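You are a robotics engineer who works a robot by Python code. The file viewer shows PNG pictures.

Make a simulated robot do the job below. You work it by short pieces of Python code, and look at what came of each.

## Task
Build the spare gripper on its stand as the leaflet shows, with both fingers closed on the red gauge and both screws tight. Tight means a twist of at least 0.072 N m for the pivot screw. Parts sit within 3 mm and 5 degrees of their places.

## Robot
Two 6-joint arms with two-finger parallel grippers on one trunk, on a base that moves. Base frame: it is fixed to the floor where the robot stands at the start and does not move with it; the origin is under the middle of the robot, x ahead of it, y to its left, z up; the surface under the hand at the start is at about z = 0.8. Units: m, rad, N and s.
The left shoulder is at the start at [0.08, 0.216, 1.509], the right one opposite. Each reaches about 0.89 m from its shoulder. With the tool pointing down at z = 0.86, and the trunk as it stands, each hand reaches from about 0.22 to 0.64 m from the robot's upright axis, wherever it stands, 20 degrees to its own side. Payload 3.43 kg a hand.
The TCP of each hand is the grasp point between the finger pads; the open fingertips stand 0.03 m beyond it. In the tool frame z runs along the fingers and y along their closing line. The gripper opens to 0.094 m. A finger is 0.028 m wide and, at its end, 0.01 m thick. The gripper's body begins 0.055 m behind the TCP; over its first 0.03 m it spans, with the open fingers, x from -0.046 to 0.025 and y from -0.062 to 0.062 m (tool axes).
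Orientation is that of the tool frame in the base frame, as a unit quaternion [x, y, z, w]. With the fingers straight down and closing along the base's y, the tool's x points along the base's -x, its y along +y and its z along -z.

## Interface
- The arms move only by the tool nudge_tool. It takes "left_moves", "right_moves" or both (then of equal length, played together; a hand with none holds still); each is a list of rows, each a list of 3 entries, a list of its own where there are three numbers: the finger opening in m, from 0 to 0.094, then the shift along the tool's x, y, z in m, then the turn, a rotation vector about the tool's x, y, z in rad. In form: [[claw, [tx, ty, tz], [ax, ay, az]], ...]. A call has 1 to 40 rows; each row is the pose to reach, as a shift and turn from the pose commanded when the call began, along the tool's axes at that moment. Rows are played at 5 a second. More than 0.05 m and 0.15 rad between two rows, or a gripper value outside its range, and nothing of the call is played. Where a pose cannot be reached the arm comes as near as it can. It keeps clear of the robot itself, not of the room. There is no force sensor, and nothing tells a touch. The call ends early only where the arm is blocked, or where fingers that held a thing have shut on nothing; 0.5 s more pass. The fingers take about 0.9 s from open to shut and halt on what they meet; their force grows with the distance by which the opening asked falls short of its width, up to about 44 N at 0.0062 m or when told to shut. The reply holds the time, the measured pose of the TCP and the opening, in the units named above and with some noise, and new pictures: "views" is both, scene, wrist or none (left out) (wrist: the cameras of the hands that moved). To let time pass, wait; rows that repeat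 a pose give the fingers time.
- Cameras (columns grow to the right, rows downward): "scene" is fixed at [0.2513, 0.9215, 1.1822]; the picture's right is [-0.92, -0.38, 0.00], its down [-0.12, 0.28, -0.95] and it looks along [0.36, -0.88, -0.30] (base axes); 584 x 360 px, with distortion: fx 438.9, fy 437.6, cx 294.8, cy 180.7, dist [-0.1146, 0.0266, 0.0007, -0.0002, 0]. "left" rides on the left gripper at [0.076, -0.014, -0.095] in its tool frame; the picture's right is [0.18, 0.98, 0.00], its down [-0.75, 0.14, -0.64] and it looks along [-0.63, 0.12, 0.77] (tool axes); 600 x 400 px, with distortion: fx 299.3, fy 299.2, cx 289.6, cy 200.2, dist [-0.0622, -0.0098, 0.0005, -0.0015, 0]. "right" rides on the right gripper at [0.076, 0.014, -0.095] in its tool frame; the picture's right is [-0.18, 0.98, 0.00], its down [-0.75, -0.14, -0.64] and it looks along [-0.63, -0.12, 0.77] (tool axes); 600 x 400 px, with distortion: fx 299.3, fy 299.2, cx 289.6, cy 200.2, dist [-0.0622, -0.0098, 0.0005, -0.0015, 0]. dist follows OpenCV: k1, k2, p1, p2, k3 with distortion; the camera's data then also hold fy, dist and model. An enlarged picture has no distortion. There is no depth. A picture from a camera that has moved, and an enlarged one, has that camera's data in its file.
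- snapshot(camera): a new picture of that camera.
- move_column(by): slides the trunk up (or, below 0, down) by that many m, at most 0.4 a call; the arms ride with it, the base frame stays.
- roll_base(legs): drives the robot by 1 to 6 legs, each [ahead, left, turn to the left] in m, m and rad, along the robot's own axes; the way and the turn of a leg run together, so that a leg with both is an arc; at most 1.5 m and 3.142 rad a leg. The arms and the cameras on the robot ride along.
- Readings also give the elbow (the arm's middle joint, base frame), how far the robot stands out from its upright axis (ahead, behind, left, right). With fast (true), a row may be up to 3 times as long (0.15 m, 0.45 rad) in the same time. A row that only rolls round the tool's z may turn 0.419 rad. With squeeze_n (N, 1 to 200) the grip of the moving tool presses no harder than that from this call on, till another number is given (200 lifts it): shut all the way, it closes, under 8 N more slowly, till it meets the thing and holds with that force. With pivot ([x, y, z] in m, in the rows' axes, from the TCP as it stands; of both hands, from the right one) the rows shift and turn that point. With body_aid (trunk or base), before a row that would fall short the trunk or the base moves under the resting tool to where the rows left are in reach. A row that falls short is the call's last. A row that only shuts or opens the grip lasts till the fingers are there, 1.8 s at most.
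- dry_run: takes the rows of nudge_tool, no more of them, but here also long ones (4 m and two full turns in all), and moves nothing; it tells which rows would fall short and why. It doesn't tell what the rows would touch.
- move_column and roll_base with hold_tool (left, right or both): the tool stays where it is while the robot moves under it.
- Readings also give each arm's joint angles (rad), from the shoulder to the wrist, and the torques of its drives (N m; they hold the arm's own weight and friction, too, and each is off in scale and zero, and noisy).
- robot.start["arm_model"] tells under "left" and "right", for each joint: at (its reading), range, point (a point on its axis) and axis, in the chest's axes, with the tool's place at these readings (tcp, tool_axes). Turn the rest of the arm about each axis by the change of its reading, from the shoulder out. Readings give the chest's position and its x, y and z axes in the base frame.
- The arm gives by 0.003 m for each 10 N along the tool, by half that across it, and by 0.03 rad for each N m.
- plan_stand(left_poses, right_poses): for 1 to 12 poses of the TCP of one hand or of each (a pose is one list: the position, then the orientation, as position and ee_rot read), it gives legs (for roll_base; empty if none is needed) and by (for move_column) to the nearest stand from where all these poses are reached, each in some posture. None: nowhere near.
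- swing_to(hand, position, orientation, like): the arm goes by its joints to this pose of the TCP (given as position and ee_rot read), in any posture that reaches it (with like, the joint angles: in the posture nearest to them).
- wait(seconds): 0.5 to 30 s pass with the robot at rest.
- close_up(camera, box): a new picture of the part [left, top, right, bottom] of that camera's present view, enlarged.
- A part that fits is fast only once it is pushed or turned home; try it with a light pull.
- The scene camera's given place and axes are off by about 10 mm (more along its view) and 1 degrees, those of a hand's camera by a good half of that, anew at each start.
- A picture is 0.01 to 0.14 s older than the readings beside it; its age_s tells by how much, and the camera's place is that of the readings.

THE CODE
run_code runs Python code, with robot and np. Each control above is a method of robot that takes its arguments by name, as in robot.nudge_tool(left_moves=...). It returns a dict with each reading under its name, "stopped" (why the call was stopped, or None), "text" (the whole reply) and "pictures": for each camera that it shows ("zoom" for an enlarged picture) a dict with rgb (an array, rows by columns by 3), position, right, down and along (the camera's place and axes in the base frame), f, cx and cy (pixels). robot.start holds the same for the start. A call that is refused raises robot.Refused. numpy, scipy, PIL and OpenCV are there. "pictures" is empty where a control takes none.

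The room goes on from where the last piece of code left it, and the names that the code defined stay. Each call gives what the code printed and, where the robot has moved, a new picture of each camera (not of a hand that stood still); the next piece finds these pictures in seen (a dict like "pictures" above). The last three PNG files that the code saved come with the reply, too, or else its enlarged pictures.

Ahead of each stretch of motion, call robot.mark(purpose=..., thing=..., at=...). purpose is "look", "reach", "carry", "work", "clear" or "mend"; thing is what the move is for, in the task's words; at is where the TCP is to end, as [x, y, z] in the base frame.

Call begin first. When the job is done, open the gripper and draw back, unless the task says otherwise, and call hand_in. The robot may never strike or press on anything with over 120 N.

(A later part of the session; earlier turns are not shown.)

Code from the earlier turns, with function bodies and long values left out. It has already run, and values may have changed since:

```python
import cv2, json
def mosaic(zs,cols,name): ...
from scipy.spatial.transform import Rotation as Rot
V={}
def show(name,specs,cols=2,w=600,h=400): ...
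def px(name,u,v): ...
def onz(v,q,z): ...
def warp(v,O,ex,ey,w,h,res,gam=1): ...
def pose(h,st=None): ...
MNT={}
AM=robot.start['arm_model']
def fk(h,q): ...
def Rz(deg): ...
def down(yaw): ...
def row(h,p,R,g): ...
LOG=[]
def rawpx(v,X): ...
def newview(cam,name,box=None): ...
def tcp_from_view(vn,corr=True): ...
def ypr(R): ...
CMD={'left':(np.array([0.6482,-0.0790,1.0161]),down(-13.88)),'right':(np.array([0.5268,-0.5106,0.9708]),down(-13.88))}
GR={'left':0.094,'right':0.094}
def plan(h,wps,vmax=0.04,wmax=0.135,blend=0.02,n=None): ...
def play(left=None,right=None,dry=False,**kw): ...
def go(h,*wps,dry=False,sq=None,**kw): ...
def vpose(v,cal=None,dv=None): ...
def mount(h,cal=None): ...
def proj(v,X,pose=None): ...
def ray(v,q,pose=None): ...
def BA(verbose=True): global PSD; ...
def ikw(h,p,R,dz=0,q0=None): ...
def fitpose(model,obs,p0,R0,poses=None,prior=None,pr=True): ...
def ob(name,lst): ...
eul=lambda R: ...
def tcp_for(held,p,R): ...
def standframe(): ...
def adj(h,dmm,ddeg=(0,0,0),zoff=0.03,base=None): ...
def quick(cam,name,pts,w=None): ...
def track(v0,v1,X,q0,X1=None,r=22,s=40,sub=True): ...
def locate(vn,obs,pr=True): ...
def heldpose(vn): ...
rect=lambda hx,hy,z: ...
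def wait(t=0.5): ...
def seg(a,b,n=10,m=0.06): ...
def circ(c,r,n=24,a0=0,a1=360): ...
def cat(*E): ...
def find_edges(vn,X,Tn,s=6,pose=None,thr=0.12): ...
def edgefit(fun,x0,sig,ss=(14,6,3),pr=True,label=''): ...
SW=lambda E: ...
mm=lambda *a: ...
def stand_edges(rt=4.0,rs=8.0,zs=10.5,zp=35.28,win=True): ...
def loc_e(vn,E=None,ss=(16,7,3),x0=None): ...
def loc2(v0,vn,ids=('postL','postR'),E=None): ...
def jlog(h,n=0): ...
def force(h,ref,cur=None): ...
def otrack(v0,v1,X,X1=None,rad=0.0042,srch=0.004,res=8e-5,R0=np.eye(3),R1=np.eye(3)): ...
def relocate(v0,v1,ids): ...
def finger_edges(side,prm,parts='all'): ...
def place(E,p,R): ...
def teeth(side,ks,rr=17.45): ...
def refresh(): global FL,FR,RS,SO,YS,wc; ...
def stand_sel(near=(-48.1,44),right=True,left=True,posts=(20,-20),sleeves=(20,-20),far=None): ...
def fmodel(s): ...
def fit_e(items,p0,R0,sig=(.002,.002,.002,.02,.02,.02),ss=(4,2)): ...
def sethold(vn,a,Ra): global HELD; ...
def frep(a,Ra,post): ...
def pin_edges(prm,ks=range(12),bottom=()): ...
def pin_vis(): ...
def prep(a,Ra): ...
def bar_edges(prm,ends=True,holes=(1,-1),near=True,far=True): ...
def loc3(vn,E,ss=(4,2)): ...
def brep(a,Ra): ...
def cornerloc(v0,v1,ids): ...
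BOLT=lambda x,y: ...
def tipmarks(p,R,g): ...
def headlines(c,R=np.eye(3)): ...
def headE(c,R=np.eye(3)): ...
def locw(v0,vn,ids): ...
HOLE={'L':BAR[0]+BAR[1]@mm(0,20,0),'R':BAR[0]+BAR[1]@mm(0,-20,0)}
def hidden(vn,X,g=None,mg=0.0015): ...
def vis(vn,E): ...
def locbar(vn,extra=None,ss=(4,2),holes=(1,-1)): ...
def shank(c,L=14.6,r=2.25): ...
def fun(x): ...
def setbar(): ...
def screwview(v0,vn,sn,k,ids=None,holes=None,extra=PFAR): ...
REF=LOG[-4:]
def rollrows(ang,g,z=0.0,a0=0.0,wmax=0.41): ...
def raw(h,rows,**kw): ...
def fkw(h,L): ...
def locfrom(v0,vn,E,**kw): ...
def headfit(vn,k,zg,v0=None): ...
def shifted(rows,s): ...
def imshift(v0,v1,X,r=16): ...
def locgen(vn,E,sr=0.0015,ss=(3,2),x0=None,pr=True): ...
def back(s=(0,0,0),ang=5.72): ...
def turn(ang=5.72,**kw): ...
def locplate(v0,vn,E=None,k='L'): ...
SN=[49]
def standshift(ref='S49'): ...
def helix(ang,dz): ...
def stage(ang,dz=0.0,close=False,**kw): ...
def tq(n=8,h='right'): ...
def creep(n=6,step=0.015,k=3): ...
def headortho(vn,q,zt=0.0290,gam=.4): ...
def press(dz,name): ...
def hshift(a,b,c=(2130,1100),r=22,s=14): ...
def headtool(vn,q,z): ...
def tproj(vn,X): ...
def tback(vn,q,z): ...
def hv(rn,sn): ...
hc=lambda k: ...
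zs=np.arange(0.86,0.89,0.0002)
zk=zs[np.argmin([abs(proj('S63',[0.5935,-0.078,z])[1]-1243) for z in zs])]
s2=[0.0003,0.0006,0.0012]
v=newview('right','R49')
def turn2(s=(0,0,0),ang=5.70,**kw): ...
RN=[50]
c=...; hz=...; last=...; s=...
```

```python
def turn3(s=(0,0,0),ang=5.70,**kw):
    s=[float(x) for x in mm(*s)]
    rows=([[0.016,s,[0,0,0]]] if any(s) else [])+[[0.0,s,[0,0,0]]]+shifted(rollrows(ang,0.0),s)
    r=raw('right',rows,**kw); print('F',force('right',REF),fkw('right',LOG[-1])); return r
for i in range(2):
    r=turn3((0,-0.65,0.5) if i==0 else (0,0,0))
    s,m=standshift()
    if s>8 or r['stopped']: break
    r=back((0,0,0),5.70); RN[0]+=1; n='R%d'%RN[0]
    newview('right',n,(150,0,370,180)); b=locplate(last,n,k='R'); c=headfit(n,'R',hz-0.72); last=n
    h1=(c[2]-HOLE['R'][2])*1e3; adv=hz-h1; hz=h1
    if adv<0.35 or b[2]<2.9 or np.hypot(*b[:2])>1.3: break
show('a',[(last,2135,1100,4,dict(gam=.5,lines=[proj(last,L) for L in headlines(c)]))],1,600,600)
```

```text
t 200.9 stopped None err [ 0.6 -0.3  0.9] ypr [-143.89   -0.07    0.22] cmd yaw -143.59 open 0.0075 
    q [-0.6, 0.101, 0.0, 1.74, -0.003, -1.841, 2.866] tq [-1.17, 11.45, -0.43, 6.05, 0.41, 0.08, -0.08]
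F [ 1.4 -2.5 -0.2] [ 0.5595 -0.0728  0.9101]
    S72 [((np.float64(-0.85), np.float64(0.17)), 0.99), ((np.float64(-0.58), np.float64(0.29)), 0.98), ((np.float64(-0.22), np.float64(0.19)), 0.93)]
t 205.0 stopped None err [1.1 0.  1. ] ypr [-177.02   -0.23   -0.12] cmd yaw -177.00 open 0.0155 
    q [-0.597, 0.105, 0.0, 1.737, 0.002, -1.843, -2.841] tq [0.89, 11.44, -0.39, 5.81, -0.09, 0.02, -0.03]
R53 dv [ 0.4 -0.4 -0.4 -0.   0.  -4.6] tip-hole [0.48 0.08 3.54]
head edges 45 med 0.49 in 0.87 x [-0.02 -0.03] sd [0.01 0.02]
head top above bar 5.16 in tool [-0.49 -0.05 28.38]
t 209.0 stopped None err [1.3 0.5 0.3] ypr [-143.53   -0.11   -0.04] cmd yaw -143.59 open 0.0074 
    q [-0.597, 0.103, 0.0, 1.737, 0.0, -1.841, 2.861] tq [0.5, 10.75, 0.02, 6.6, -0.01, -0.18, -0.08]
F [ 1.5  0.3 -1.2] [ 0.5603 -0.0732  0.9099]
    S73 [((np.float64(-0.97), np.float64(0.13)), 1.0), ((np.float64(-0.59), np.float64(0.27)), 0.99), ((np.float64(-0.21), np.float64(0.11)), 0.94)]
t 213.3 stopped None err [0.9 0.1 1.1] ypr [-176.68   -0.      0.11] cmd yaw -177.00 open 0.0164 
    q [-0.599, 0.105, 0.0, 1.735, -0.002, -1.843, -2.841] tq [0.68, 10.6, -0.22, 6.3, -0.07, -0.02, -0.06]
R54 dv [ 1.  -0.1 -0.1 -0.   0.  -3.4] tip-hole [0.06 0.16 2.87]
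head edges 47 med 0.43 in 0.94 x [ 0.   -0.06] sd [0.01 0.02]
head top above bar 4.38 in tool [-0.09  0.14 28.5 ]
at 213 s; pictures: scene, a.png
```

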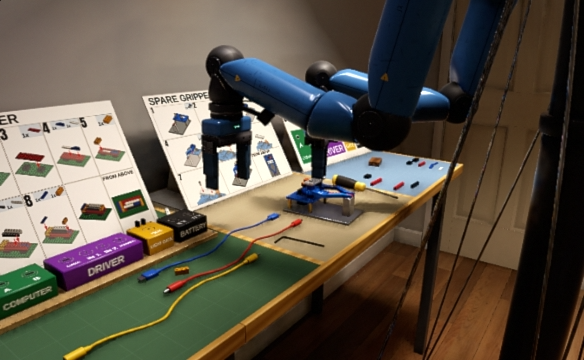

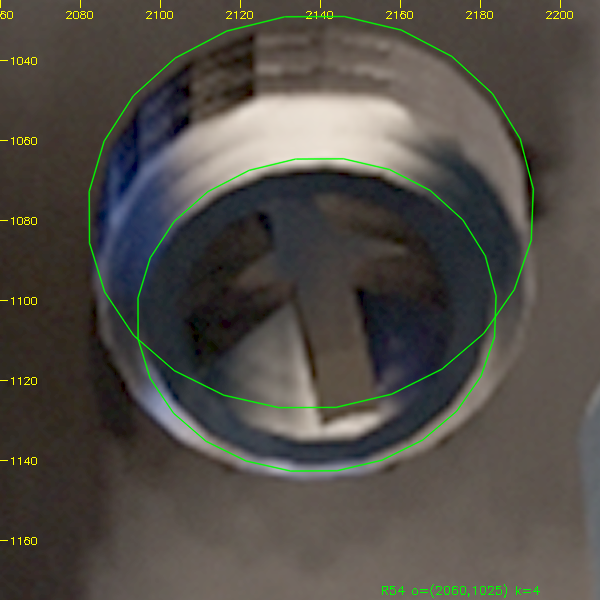

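```python
V['R54'].fill((440,20,600,235))
r=turn3((0,0,-0.4),3.1,squeeze_n=200)
s,m=standshift()
v=newview('right','R55'); v.tile(297,150,None)
if s<4:
    r=stage(0.4); s,m=standshift()
v=newview('right','R56'); v.tile(297,150,None)
mosaic([headortho('R48',(2146,1117),.0258),headortho('R54',(2139,1104),.0285),headortho('R55',(2135,1104)),headortho('R56',(2135,1104))],2,'a.png')
```

```text
t 216.2 stopped None err [ 0.8 -0.5  1.3] ypr [ 5.27 -0.11 -0.12] cmd yaw 5.38 open 0.0073 
    q [-0.599, 0.103, 0.0, 1.74, -0.002, -1.843, 0.265] tq [-0.77, 9.68, -0.22, 5.58, 0.29, -0.35, -0.05]
F [ 3.  -0.9  1. ] [ 0.5601 -0.0728  0.9109]
    S74 [((np.float64(-0.98), np.float64(0.13)), 1.0), ((np.float64(-0.58), np.float64(0.26)), 0.99), ((np.float64(-0.11), np.float64(-0.03)), 0.95)]
t 216.8 stopped None err [ 0.4 -0.6  1.2] ypr [-17.72   0.11  -0.02] cmd yaw -17.54 open 0.0073 
    q [-0.599, 0.105, 0.0, 1.738, 0.0, -1.843, 0.665] tq [-1.14, 10.68, -0.3, 5.41, 0.29, -0.09, -0.01]
    total 5.13 F [ 1.9 -1.7  1. ] fk [ 0.5607 -0.0721  0.911 ]
    S75 [((np.float64(-0.97), np.float64(0.13)), 1.0), ((np.float64(-0.58), np.float64(0.26)), 0.99), ((np.float64(-0.15), np.float64(-0.0)), 0.95)]
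head edges 45 med 0.43 in 0.93 x [0.06 0.03] sd [0.01 0.01]
head edges 47 med 0.46 in 0.96 x [-0.03 -0.  ] sd [0.01 0.01]
head edges 46 med 1.25 in 0.48 x [-0.16 -0.07] sd [0.02 0.02]
head edges 44 med 2.01 in 0.32 x [-0.02  0.03] sd [0.02 0.02]
at 217 s; pictures: scene, right, a.png
```

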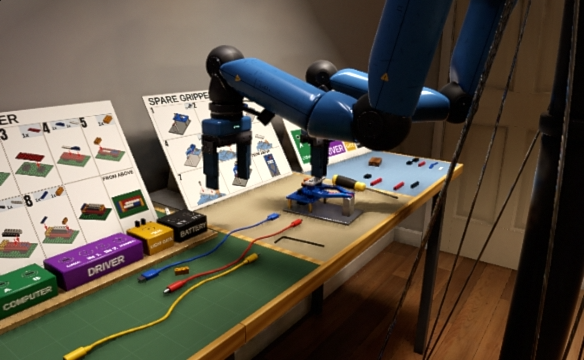

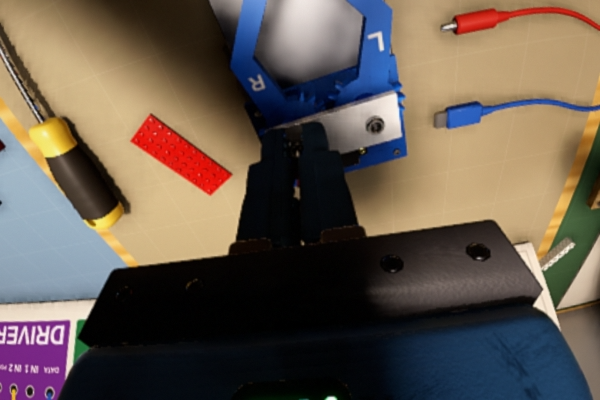

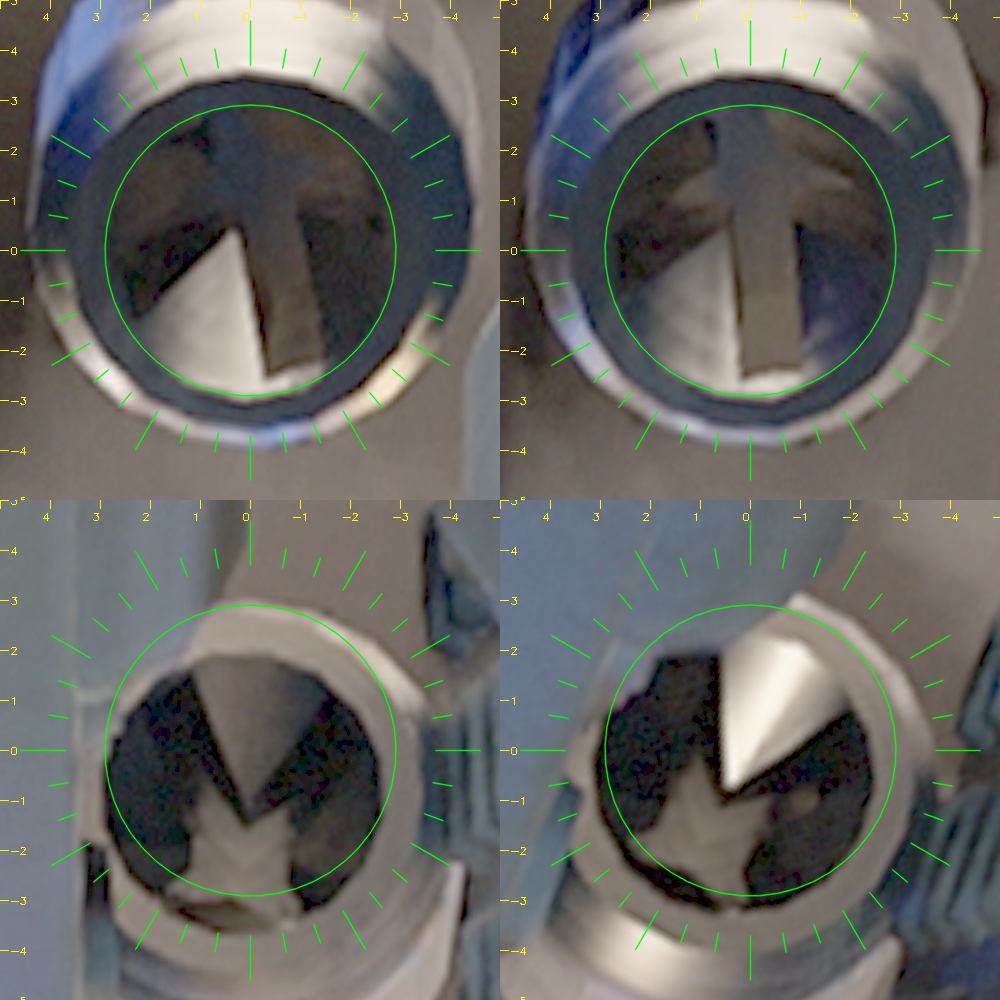

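```python
V['R56'].fill((0,0,140,240))
r=stage(0.7); s,m=standshift()
v=newview('right','R57'); v.tile(297,150,None)
show('b',[(n,2135,1100,3,dict(gam=.4)) for n in ('R54','R55','R56','R57')],4,400,450)
```

```text
t 217.9 stopped stopped in row 2 (right hand): the held thing left the tool; the commanded pose is now the measured one err [-0.3  0.4  2.3] ypr [-52.21  -0.2   -0.16] cmd yaw -57.64 open 0.0 
    q [-0.602, 0.103, 0.0, 1.744, -0.003, -1.847, 1.271] tq [0.39, 10.8, -0.33, 5.06, -0.02, 0.16, -0.14]
    total 5.83 F [-0.1 -0.6  2.5] fk [ 0.5596 -0.0719  0.9121]
    S76 [((np.float64(-0.8), np.float64(0.19)), 0.99), ((np.float64(-0.44), np.float64(0.18)), 0.99), ((np.float64(-0.17), np.float64(0.14)), 0.95)]
at 218 s; pictures: scene, right, b.png
```

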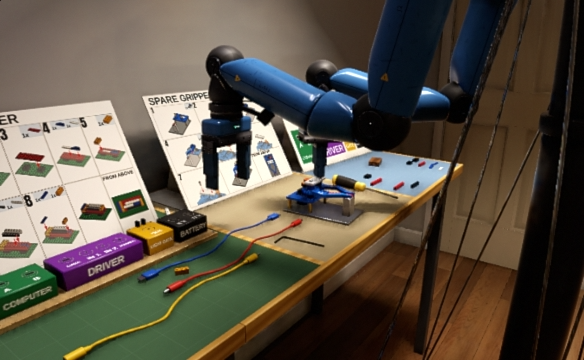

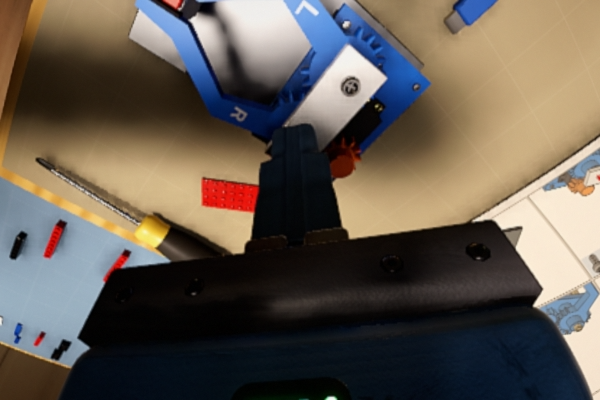

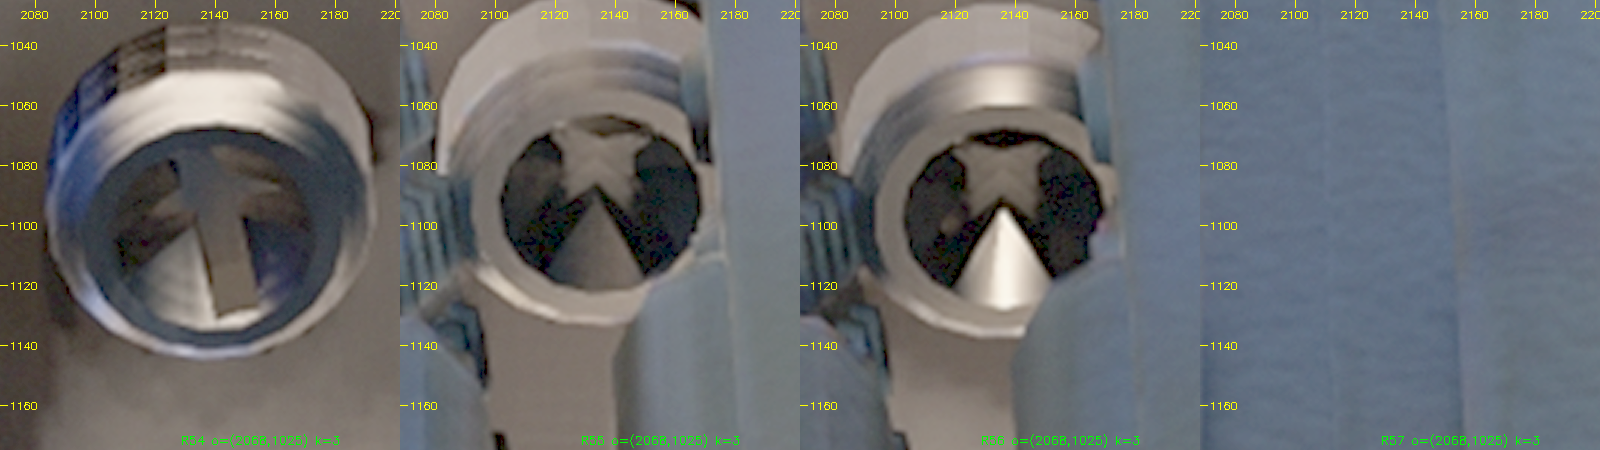

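```python
p,R=pose('right'); CMD['right']=(p.copy(),R.copy()); GR['right']=0.0; print(p,ypr(R))
V['R57'].fill((20,135,240,265)); V['R57'].fill((300,40,400,130))
newview('scene','S77',(280,160,410,230))
show('a',[('S77',2176,1226,6,dict(gam=.6)),('S77',2460,1290,1.4,dict(gam=.7))],2,700,500)
show('b',[('R54',3540,800,0.45,dict(gam=.7)),('R56',560,850,0.45,dict(gam=.7)),('R57',1050,1450,0.45,dict(gam=.7))],3,560,800)
```

```text
[ 0.5605 -0.0721  0.9134] [-52.2074  -0.2037  -0.1554]
at 218 s; pictures: a.png, b.png
```

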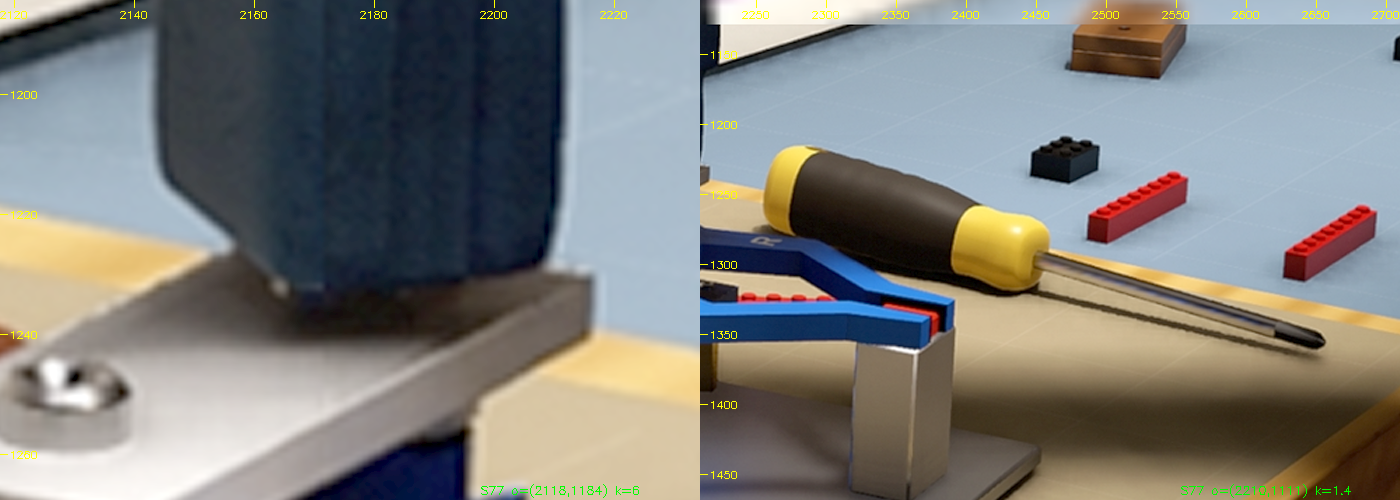

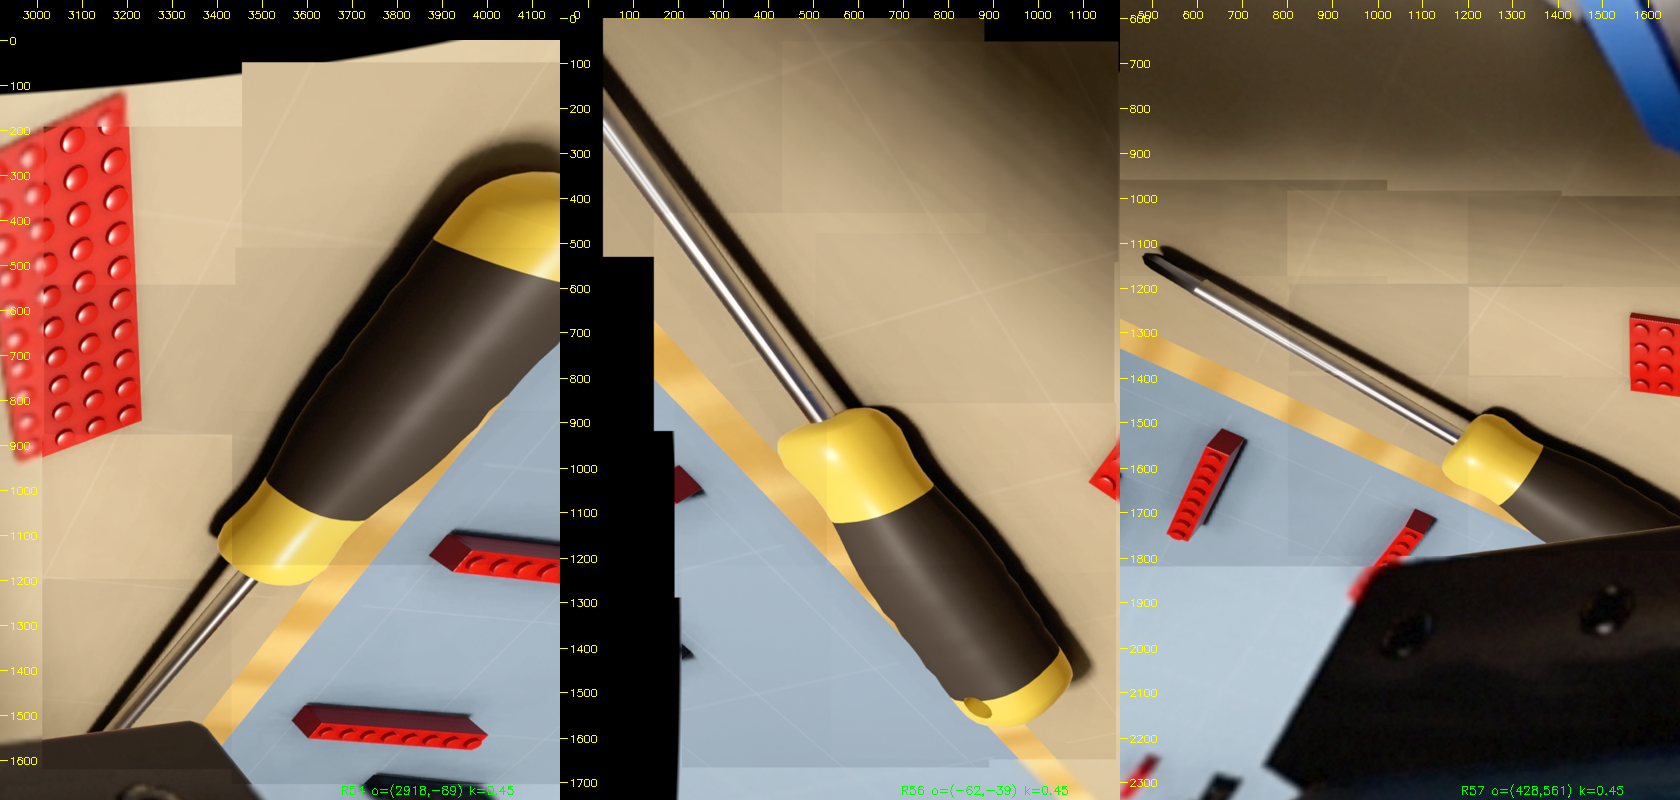

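```python
def tri(obs):
    A_=np.zeros((3,3)); b_=np.zeros(3)
    for v,q in obs:
        C_,d=ray(v,np.array(q,float)); d=d/np.linalg.norm(d); M_=np.eye(3)-np.outer(d,d); A_+=M_; b_+=M_@C_
    X=np.linalg.solve(A_,b_); print(X,[(proj(v,X)-q).round(1) for v,q in obs]); return X
SDtip=tri([px('b',1144,256),px('a',1326,343)])
SDroot=tri([px('b',1461,437),px('b',826,419),px('b',249,573),px('a',1037,261)])
u=(SDroot-SDtip)/np.linalg.norm(SDroot-SDtip); print(u,np.linalg.norm(SDroot-SDtip),np.degrees(np.arctan2(u[1],u[0])),np.degrees(np.arcsin(u[2])))
def axview(vn,tip,u,s0=0.1,w=1400,h=300,res=1.6e-4,gam=.7,grid=10):
    O=tip+u*s0; C_=vpose(vn)[0]; n=np.cross(u,C_-O); n/=np.linalg.norm(n)
    im=np.ascontiguousarray(warp(vn,O,u,n,w,h,res,gam))
    for s in range(-20,230,grid):
        x=int(round(w/2+(s*1e-3-s0)/res)); cv2.line(im,(x,0),(x,8),(255,255,0)); cv2.putText(im,str(s),(x-8,20),0,.35,(255,255,0)); cv2.circle(im,(x,h//2),1,(0,255,0),-1)
    for s in range(-20,21,5):
        y=int(round(h/2+s*1e-3/res)); cv2.line(im,(0,y),(8,y),(255,255,0)); cv2.putText(im,str(s),(10,y+4),0,.35,(255,255,0))
    return im
mosaic([axview(n,SDtip,u) for n in ('S77','R54','R56','R57')],1,'a.png')
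```

```text
[ 0.387  -0.2182  0.8026] [array([-5.3,  1.6]), array([-1. ,  0.9])]
[ 0.4846 -0.2458  0.8093] [array([-12.5,  -1.7]), array([10.4,  3. ]), array([ 2.6, -5. ]), array([-0.7, -0.6])]
[ 0.9602 -0.2717  0.065 ] 0.10163310956003158 -15.799020788842656 3.7287096755428872
at 218 s; pictures: a.png
```

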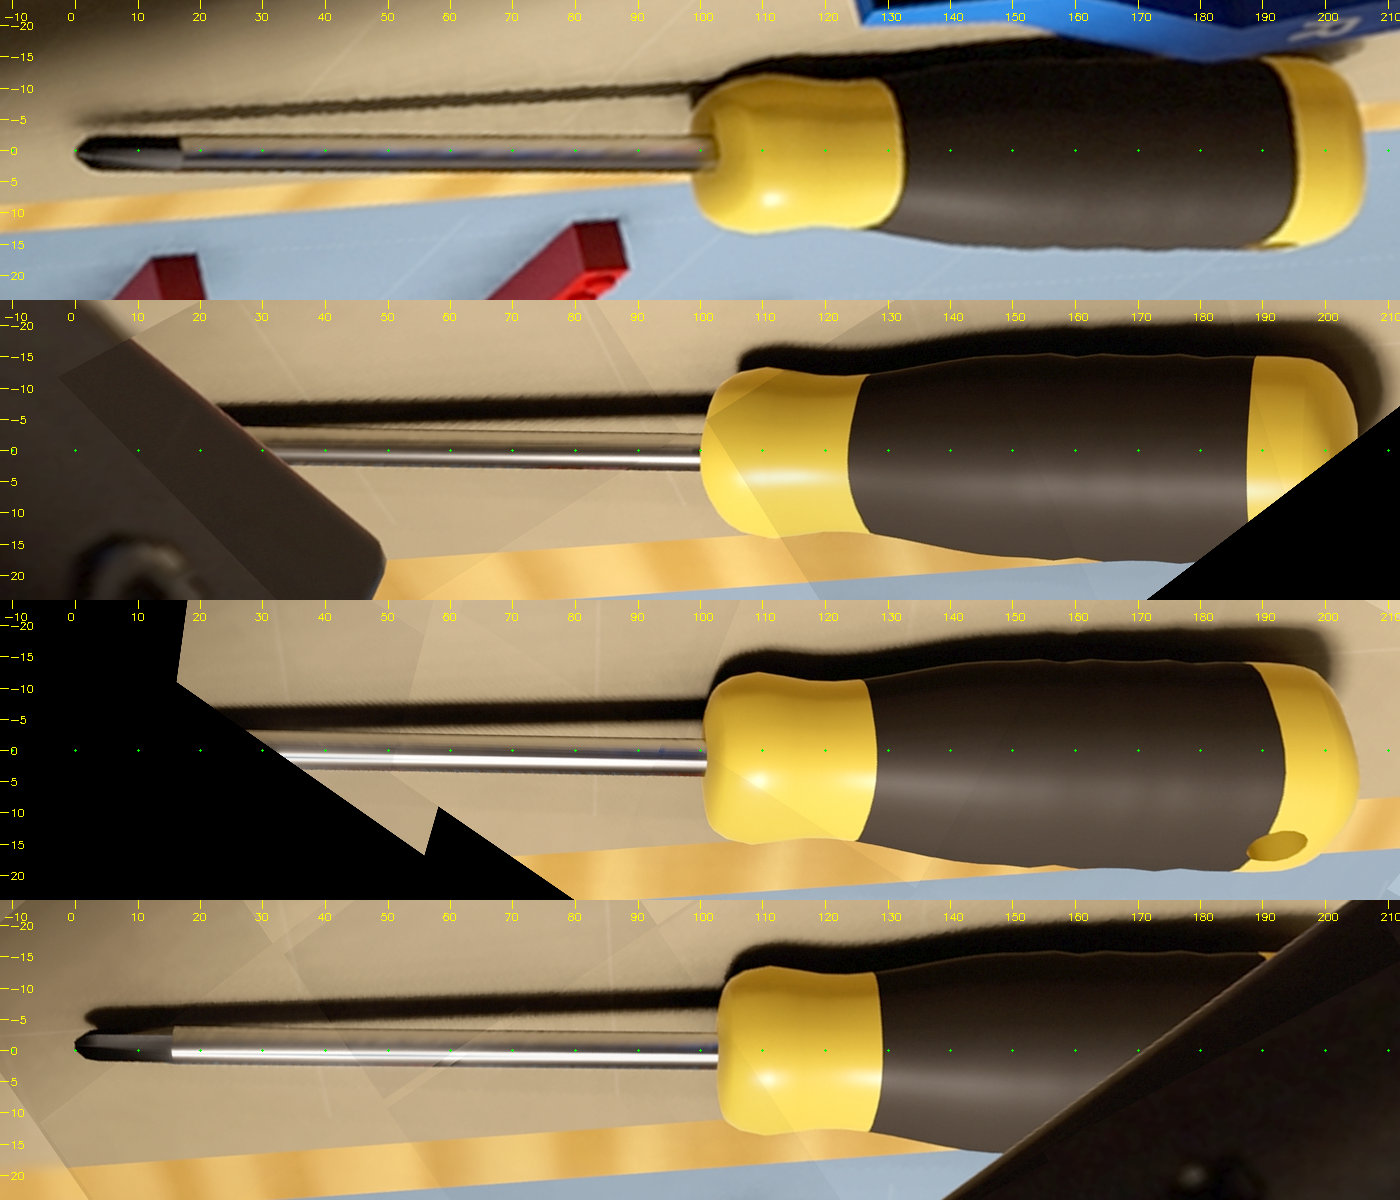

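```python
SDg=SDtip+u*0.165+mm(-0.4,-1.4,0.5); YD=-16.6
nl=Rz(YD)
for q in (px('b',455,531),px('b',456,570),px('b',1417,510)):
    X=onz(*q,0.805); print('brick',X,(nl.T@(X-SDg)*1e3).round(1))
def side(yaw):
    z=Rz(yaw)[:,0]; x=np.array([0,0,-1.]); return np.c_[x,np.cross(z,x),z]
TIPT=mm(165,0,19.5)
for k,ys in (('L',(110,100,91,60,46,20,1,-20)),('R',(110,100,91,46,1))):
    for y in ys:
        R=side(y); p=HOLE[k]+mm(0,0,1.5)-R@TIPT
        t=robot.dry_run(right_moves=[row('right',np.array([0.55,-0.2,0.93]),down(YD),0.03),row('right',np.array([0.56,-0.15,1.05]),side(60),0.03),row('right',p,R,0.03)])['text']; print(k,y,t[:260])
print(AM['right'] if 'right' in AM else AM)
mosaic([axview(n,SDtip,u,0.012,700,350,4.5e-5,.45,5) for n in ('S77','R57')],2,'a.png')
```

```text
brick [ 0.4875 -0.3044  0.805 ] [-43.6 -54.8  -8.9]
brick [ 0.4729 -0.3118  0.805 ] [-55.6 -66.   -8.9]
brick [ 0.4771 -0.2986  0.805 ] [-55.3 -52.1  -8.9]
L 110 every row is in reach
L 100 every row is in reach
L 91 every row is in reach
L 60 every row is in reach
L 46 every row is in reach
L 20 every row is in reach
L 1 right hand would fall short: row 3 (row 3: the arm can't take that pose from this posture; short by 0.043 m and 0.401 rad; no clear posture reaches the last pose from here; it does with the base 0.0 m ahead and 0.1 to the left; it does with the tool turned by 
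L -20 right hand would fall short: row 3 (row 3: the arm can't take that pose from this posture; short by 0.065 m and 0.803 rad; no clear posture reaches the last pose from here; it does with the base 0.0 m ahead and 0.1 to the left; it does with the tool turned by 
R 110 right hand would fall short: row 3 (row 3: joint 5 at its end (1 is at the shoulder); short by 0.005 m and 0.122 rad; the last pose is in reach with the trunk moved by -0.2 m; with body_aid the robot looks for a place from which the rows are in reach)
R 100 every row is in reach
R 91 every row is in reach
R 46 every row is in reach
R 1 every row is in reach
{'at': [0.49637, 0.27646, 0.0, 1.60291, -0.00017, -1.87937, -0.49637], 'range': [[-1.8675, 1.8675], [-1.15192, 2.16421], [0.0, 0.0], [0.03491, 2.56563], [-2.86234, 2.86234], [-2.00713, 2.00713], [-3.00197, 3.00197]], 'point': [[0.0796, -0.2155, 0.1021], [0.0797, -0.2155, 0.0002], [0.1058, -0.2296, -0.1043], [0.198, -0.2796, -0.3383], [0.2931, -0.3311, -0.3427], [0.4739, -0.4291, -0.277], [0.474, -0.4291, -0.347]], 'axis': [[0.0002, -0.0001, -1.0], [-0.4763, -0.8793, 0.0], [0.0, 0.0, 0.0], [-0.4763, -0.8793, 0.0], [0.8377, -0.4538, 0.3039], [-0.4763, -0.8793, 0.0001], [0.0002, -0.0002, -1.0]], 'slides': [False, False, False, False, False, False, False], 'tcp': [0.474, -0.4291, -0.482], 'tool_axes': [[-1.0, 0.0001, -0.0002], [0.0001, 1.0, -0.0002], [0.0002, -0.0002, -1.0]]}
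at 218 s; pictures: scene, a.png
```

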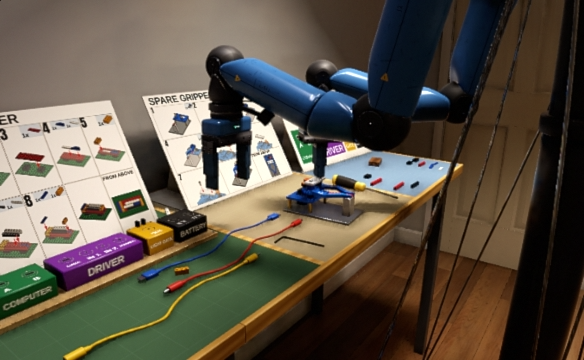

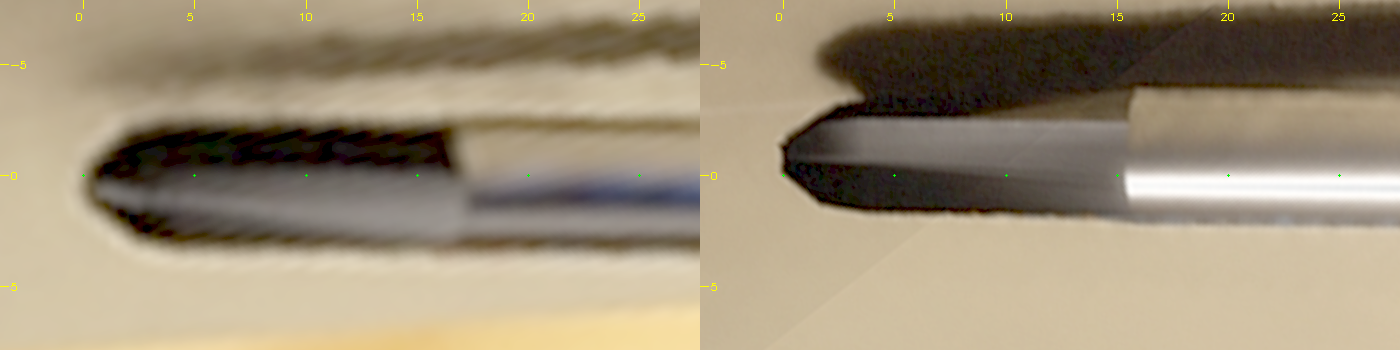

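```python
RG=down(YD)@Rot.from_rotvec([0,-np.radians(3.3),0]).as_matrix(); print(RG[:,0],-u)
PG=SDg-RG[:,2]*0.0195; print(PG)
robot.mark(purpose='reach',thing='screwdriver',at=[float(x) for x in PG])
p0,R0=CMD['right']
r=go('right',(p0+[0,0,0.018],R0,0.008),([0.548,-0.235,0.925],RG,0.055),(PG-RG[:,2]*0.05,RG,0.055),(PG+[0,0,0.001],RG,0.055),n=13)
newview('right','R58',(200,0,400,230)); newview('scene','S78',(280,160,410,230))
print(fkw('right',LOG[-1]))
q=proj('S78',SDg)
ax=[SDg+RG[:,0]*s for s in (-.03,0,.03,.06)]
show('a',[('R58',2140,900,.5,dict(gam=.6,marks=[proj('R58',x) for x in ax])),('S78',q[0],q[1],3,dict(gam=.6))],2,700,700)
```

```text
[-0.9567  0.2852 -0.0576] [-0.9602  0.2717 -0.065 ]
[ 0.5439 -0.2641  0.8333]
t 220.8 rows 13 stopped None
  * right joints allow a turn about the tool's z of [2.793, -3.142]
  right cmd [ 0.5439 -0.2641  0.8343] err mm [ 0.3  0.2 -2. ] ypr [-16.8   -3.22   0.13] open 0.0554 
    q [-0.089, -0.038, 0.0, 1.655, -0.005, -1.56, 0.14] tq [0.08, 8.03, -0.07, 6.08, -0.12, 0.11, -0.06]
[ 0.5442 -0.2636  0.8323]
at 221 s; pictures: scene, right, a.png
```

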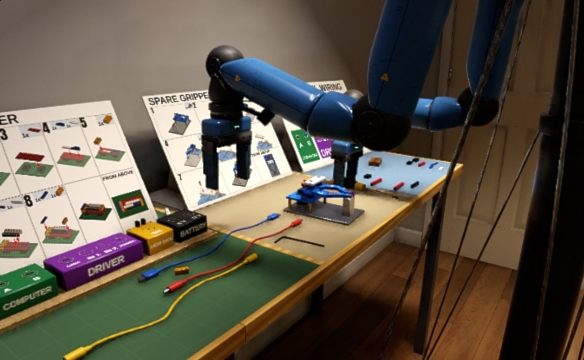

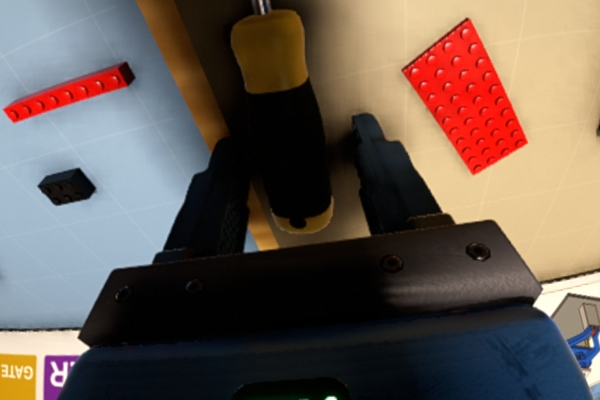

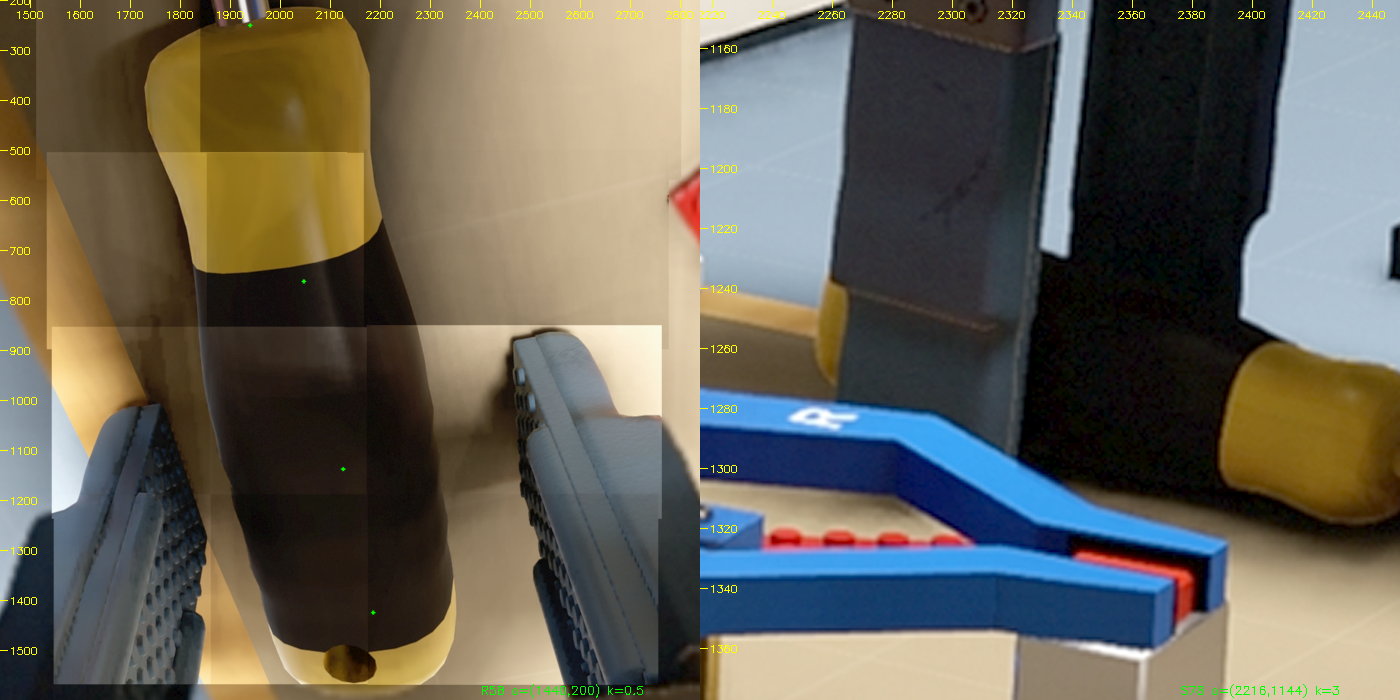

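```python
r=raw('right',[[0.0,[0,0,0],[0,0,0]]])
newview('right','R59',(200,0,400,230)); newview('scene','S79',(280,160,410,230)); PICK=(CMD['right'][0].copy(),CMD['right'][1].copy(),pose('right'))
print([imshift('S77','S79',X) for X in (SDtip,SDroot)])
p,R=pose('right'); print('tip in tool',(R.T@(SDtip-p)*1e3).round(1),'root',(R.T@(SDroot-p)*1e3).round(1))
cL,RmL=MNT['left']
def lpx(p,R,X):
    q=RmL.T@(R.T@(X-p)-cL); n=q[:2]/q[2]; r2=n@n; n=n*(1-.0622*r2-.0098*r2*r2); return np.array([289.6,200.2])+299.3*n,np.linalg.norm(q)
Cs=vpose('S79')[0]
for pl,y in (([0.62,0.10,0.93],-14),([0.62,0.10,0.93],-40),([0.64,0.09,0.93],-30),([0.65,0.09,0.93],-50),([0.66,0.08,0.93],-60),([0.67,0.07,0.93],-70),([0.68,0.07,0.93],-80),([0.63,0.11,0.93],-45)):
    pl=np.array(pl); R=down(y); C_=pl+R@cL; o=[]
    for k in 'LR':
        q,d=lpx(pl,R,HOLE[k]); a=HOLE[k]-C_; b=HOLE[k]-Cs; o.append((q.round(),round(d,3),round(np.degrees(np.arccos(a@b/np.linalg.norm(a)/np.linalg.norm(b))))))
    print(pl,y,C_.round(3),o,lpx(pl,R,HOLE['L']+mm(0,0,40))[0].round(),(R.T@(HOLE['L']-pl)).round(3))
```

```text
t 221.8 stopped None err [ 0.5  0.2 -1.5] ypr [-16.8   -3.22   0.13] cmd yaw -16.60 open 0.0326 
    q [-0.089, -0.037, 0.0, 1.655, -0.005, -1.562, 0.138] tq [0.19, 7.78, -0.3, 5.62, -0.07, 0.23, -0.11]
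[(array([ 5., -8.]), 0.52), (array([-2., -8.]), 0.61)]
tip in tool [165.3  -1.8  20.9] root [63.7 -0.  20. ]
[0.62 0.1  0.93] -14 [0.543 0.105 1.025] [(array([18., 63.]), np.float64(0.204), 31), (array([-39.,  66.]), np.float64(0.232), 26)] [-40.  96.] [ 0.017 -0.141  0.053]
[0.62 0.1  0.93] -40 [0.553 0.138 1.025] [(array([ 62., 168.]), np.float64(0.227), 27), (array([ 21., 187.]), np.float64(0.258), 23)] [ 21. 211.] [-0.047 -0.135  0.053]
[0.64 0.09 0.93] -30 [0.567 0.116 1.025] [(array([27., 95.]), np.float64(0.21), 32), (array([-23., 112.]), np.float64(0.24), 28)] [-28. 132.] [-0.    -0.142  0.053]
[0.65 0.09 0.93] -50 [0.59  0.139 1.025] [(array([ 50., 161.]), np.float64(0.228), 33), (array([ 19., 188.]), np.float64(0.26), 29)] [  6. 204.] [-0.042 -0.141  0.053]
[0.66 0.08 0.93] -60 [0.61  0.139 1.025] [(array([ 64., 176.]), np.float64(0.231), 36), (array([ 41., 207.]), np.float64(0.262), 33)] [ 24. 219.] [-0.053 -0.135  0.053]
[0.67 0.07 0.93] -70 [0.631 0.137 1.025] [(array([ 76., 189.]), np.float64(0.234), 40), (array([ 62., 223.]), np.float64(0.265), 37)] [ 39. 233.] [-0.063 -0.13   0.053]
[0.68 0.07 0.93] -80 [0.653 0.142 1.025] [(array([ 87., 212.]), np.float64(0.245), 44), (array([ 83., 245.]), np.float64(0.276), 40)] [ 55. 257.] [-0.082 -0.127  0.053]
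[0.63 0.11 0.93] -45 [0.566 0.154 1.025] [(array([ 53., 181.]), np.float64(0.239), 27), (array([ 18., 201.]), np.float64(0.271), 24)] [ 12. 224.] [-0.058 -0.144  0.053]
at 222 s; pictures: scene, right, 1447_zoom.png, 1448_zoom.png, 1449_zoom.png
```

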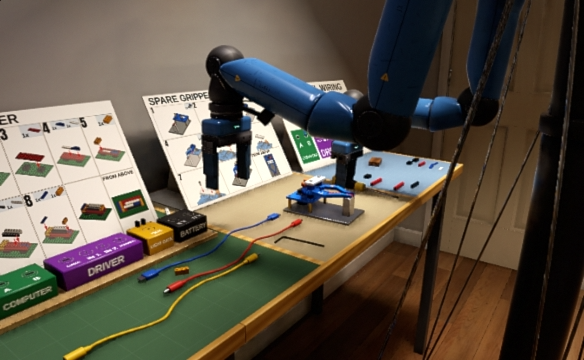

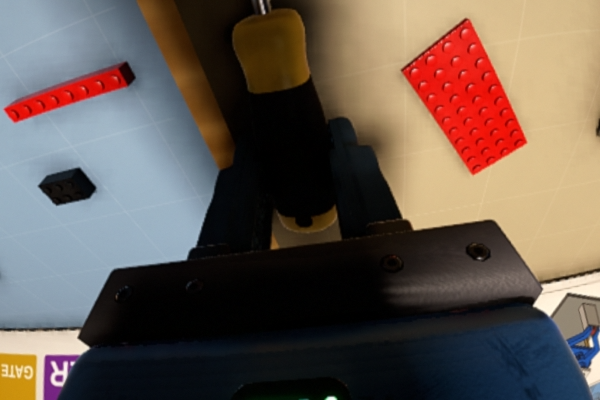

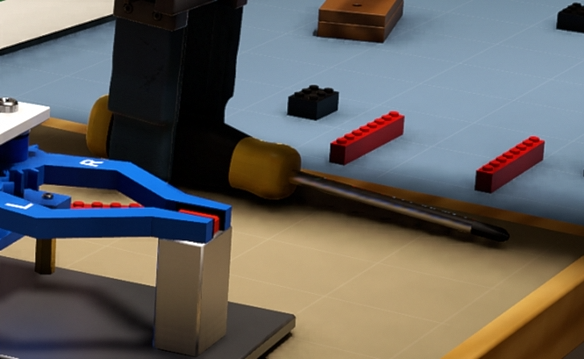

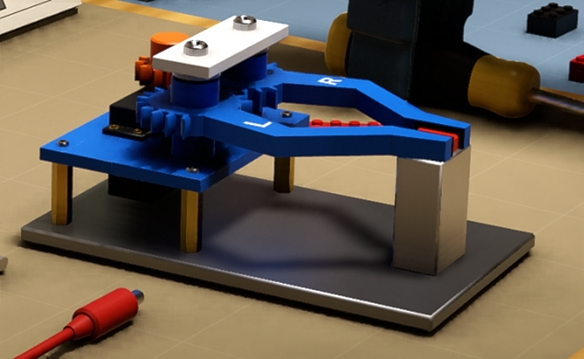

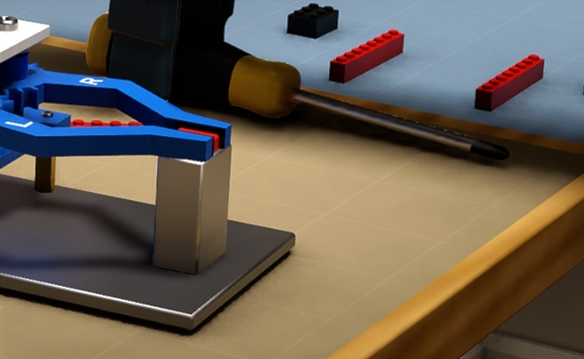

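```python
TIPT=mm(165.3,-0.8,20.7)
HT={'L':np.array([0.5683,-0.0331,0.8806]),'R':np.array([0.5613,-0.0724,0.8806])}
Rh=side(91); ph=HT['L']+mm(0,0,10)-Rh@TIPT
p0,R0=CMD['right']
PR=plan('right',[(p0+[0,0,0.05],R0,0.0),([0.565,-0.15,1.07],Rh,0.0),(ph+[0,-0.01,0.016],Rh,0.0),(ph,Rh,0.0)],n=25)
PL=plan('left',[([0.66,0.075,0.92],down(-62),0.08)],n=12)
PL=[(CMD['left'][0],CMD['left'][1],0.08)]*10+PL
for p,R,g in PR: print((p+R@TIPT).round(3),p.round(3))
play(left=PL,right=PR,dry=True)
```

```text
[ 0.387 -0.218  0.816] [ 0.544 -0.264  0.846]
[ 0.387 -0.218  0.84 ] [ 0.544 -0.264  0.87 ]
[ 0.387 -0.221  0.855] [ 0.545 -0.26   0.89 ]
[ 0.388 -0.225  0.855] [ 0.546 -0.254  0.9  ]
[ 0.391 -0.228  0.855] [ 0.547 -0.248  0.91 ]
[ 0.395 -0.231  0.854] [ 0.548 -0.242  0.92 ]
[ 0.401 -0.233  0.854] [ 0.549 -0.236  0.93 ]
[ 0.408 -0.233  0.853] [ 0.55 -0.23  0.94]
[ 0.417 -0.233  0.853] [ 0.551 -0.224  0.95 ]
[ 0.426 -0.231  0.852] [ 0.553 -0.218  0.96 ]
[ 0.437 -0.229  0.852] [ 0.554 -0.212  0.97 ]
[ 0.448 -0.224  0.853] [ 0.555 -0.205  0.98 ]
[ 0.46  -0.219  0.855] [ 0.556 -0.199  0.99 ]
[ 0.473 -0.212  0.857] [ 0.557 -0.193  1.   ]
[ 0.486 -0.204  0.86 ] [ 0.558 -0.187  1.01 ]
[ 0.5   -0.195  0.865] [ 0.559 -0.181  1.02 ]
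[ 0.514 -0.184  0.87 ] [ 0.56  -0.175  1.03 ]
[ 0.527 -0.172  0.877] [ 0.562 -0.169  1.04 ]
[ 0.54  -0.159  0.884] [ 0.563 -0.163  1.049]
[ 0.553 -0.145  0.894] [ 0.564 -0.156  1.059]
[ 0.565 -0.127  0.903] [ 0.565 -0.148  1.069]
[ 0.567 -0.096  0.905] [ 0.566 -0.116  1.071]
[ 0.568 -0.06   0.906] [ 0.567 -0.081  1.072]
[ 0.568 -0.04   0.899] [ 0.568 -0.061  1.065]
[ 0.568 -0.033  0.891] [ 0.568 -0.054  1.056]
DRY 25 every row is in reach
at 222 s; pictures: scene
```

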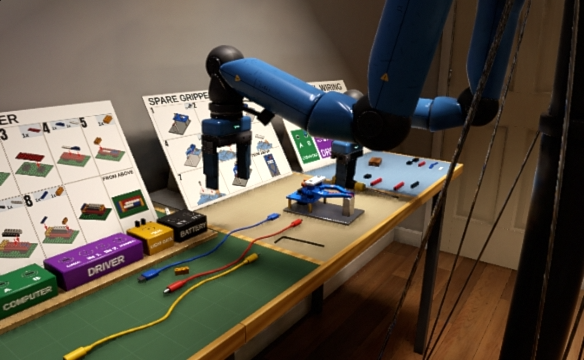

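```python
ph=HT['L']+mm(0,0,12)-Rh@TIPT
robot.mark(purpose='carry',thing='screwdriver',at=[float(x) for x in ph-mm(0,0,14.5)])
PR=plan('right',[(p0+[0,0,0.05],R0,0.0),([0.565,-0.15,1.075],Rh,0.0),(ph+[0,-0.01,0.016],Rh,0.0),(ph,Rh,0.0)],n=27)
r=play(left=PL,right=PR)
r=wait(); REFH=[LOG[-1]]
newview('left','L26',(0,100,150,260)); newview('scene','S80',(275,150,345,215)); newview('right','R60',(200,0,400,230))
p,R=pose('right'); tp=p+R@TIPT; print(tp)
ql=proj('L26',HT['L']); qs=proj('S80',HT['L'])
show('a',[('L26',ql[0]-80,ql[1]+100,1.2,dict(gam=.6,marks=[proj('L26',x) for x in (tp,HT['L'],HT['R'])])),('S80',qs[0],qs[1]-40,3,dict(gam=.6,marks=[proj('S80',x) for x in (tp,HT['L'],HT['R'])]))],2,700,700)
```

```text
t 227.6 rows 27 stopped None
  * left joints allow a turn about the tool's z of [2.269, -3.665]
  * right joints allow a turn about the tool's z of [4.363, -1.396]
  left cmd [0.66  0.075 0.92 ] err mm [3.4 0.  0.5] ypr [-61.85  -0.14   0.22] open 0.0801 
    q [-0.113, 0.099, 0.0, 1.773, -0.002, -1.869, -0.724] tq [1.38, 11.86, 1.22, 6.86, -0.06, 0.11, -0.22]
  right cmd [ 0.5679 -0.0538  1.0579] err mm [ 1.2  0.  -1.8] ypr [  0.4  -89.89  90.4 ] open 0.0326 
    q [-0.108, 0.063, 0.0, 1.599, 1.585, -1.717, -1.477] tq [0.53, 10.59, 0.14, 6.25, 1.27, 0.15, -0.04]
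[ 0.5698 -0.0334  0.8909]
at 228 s; pictures: scene, right, left, a.png
```

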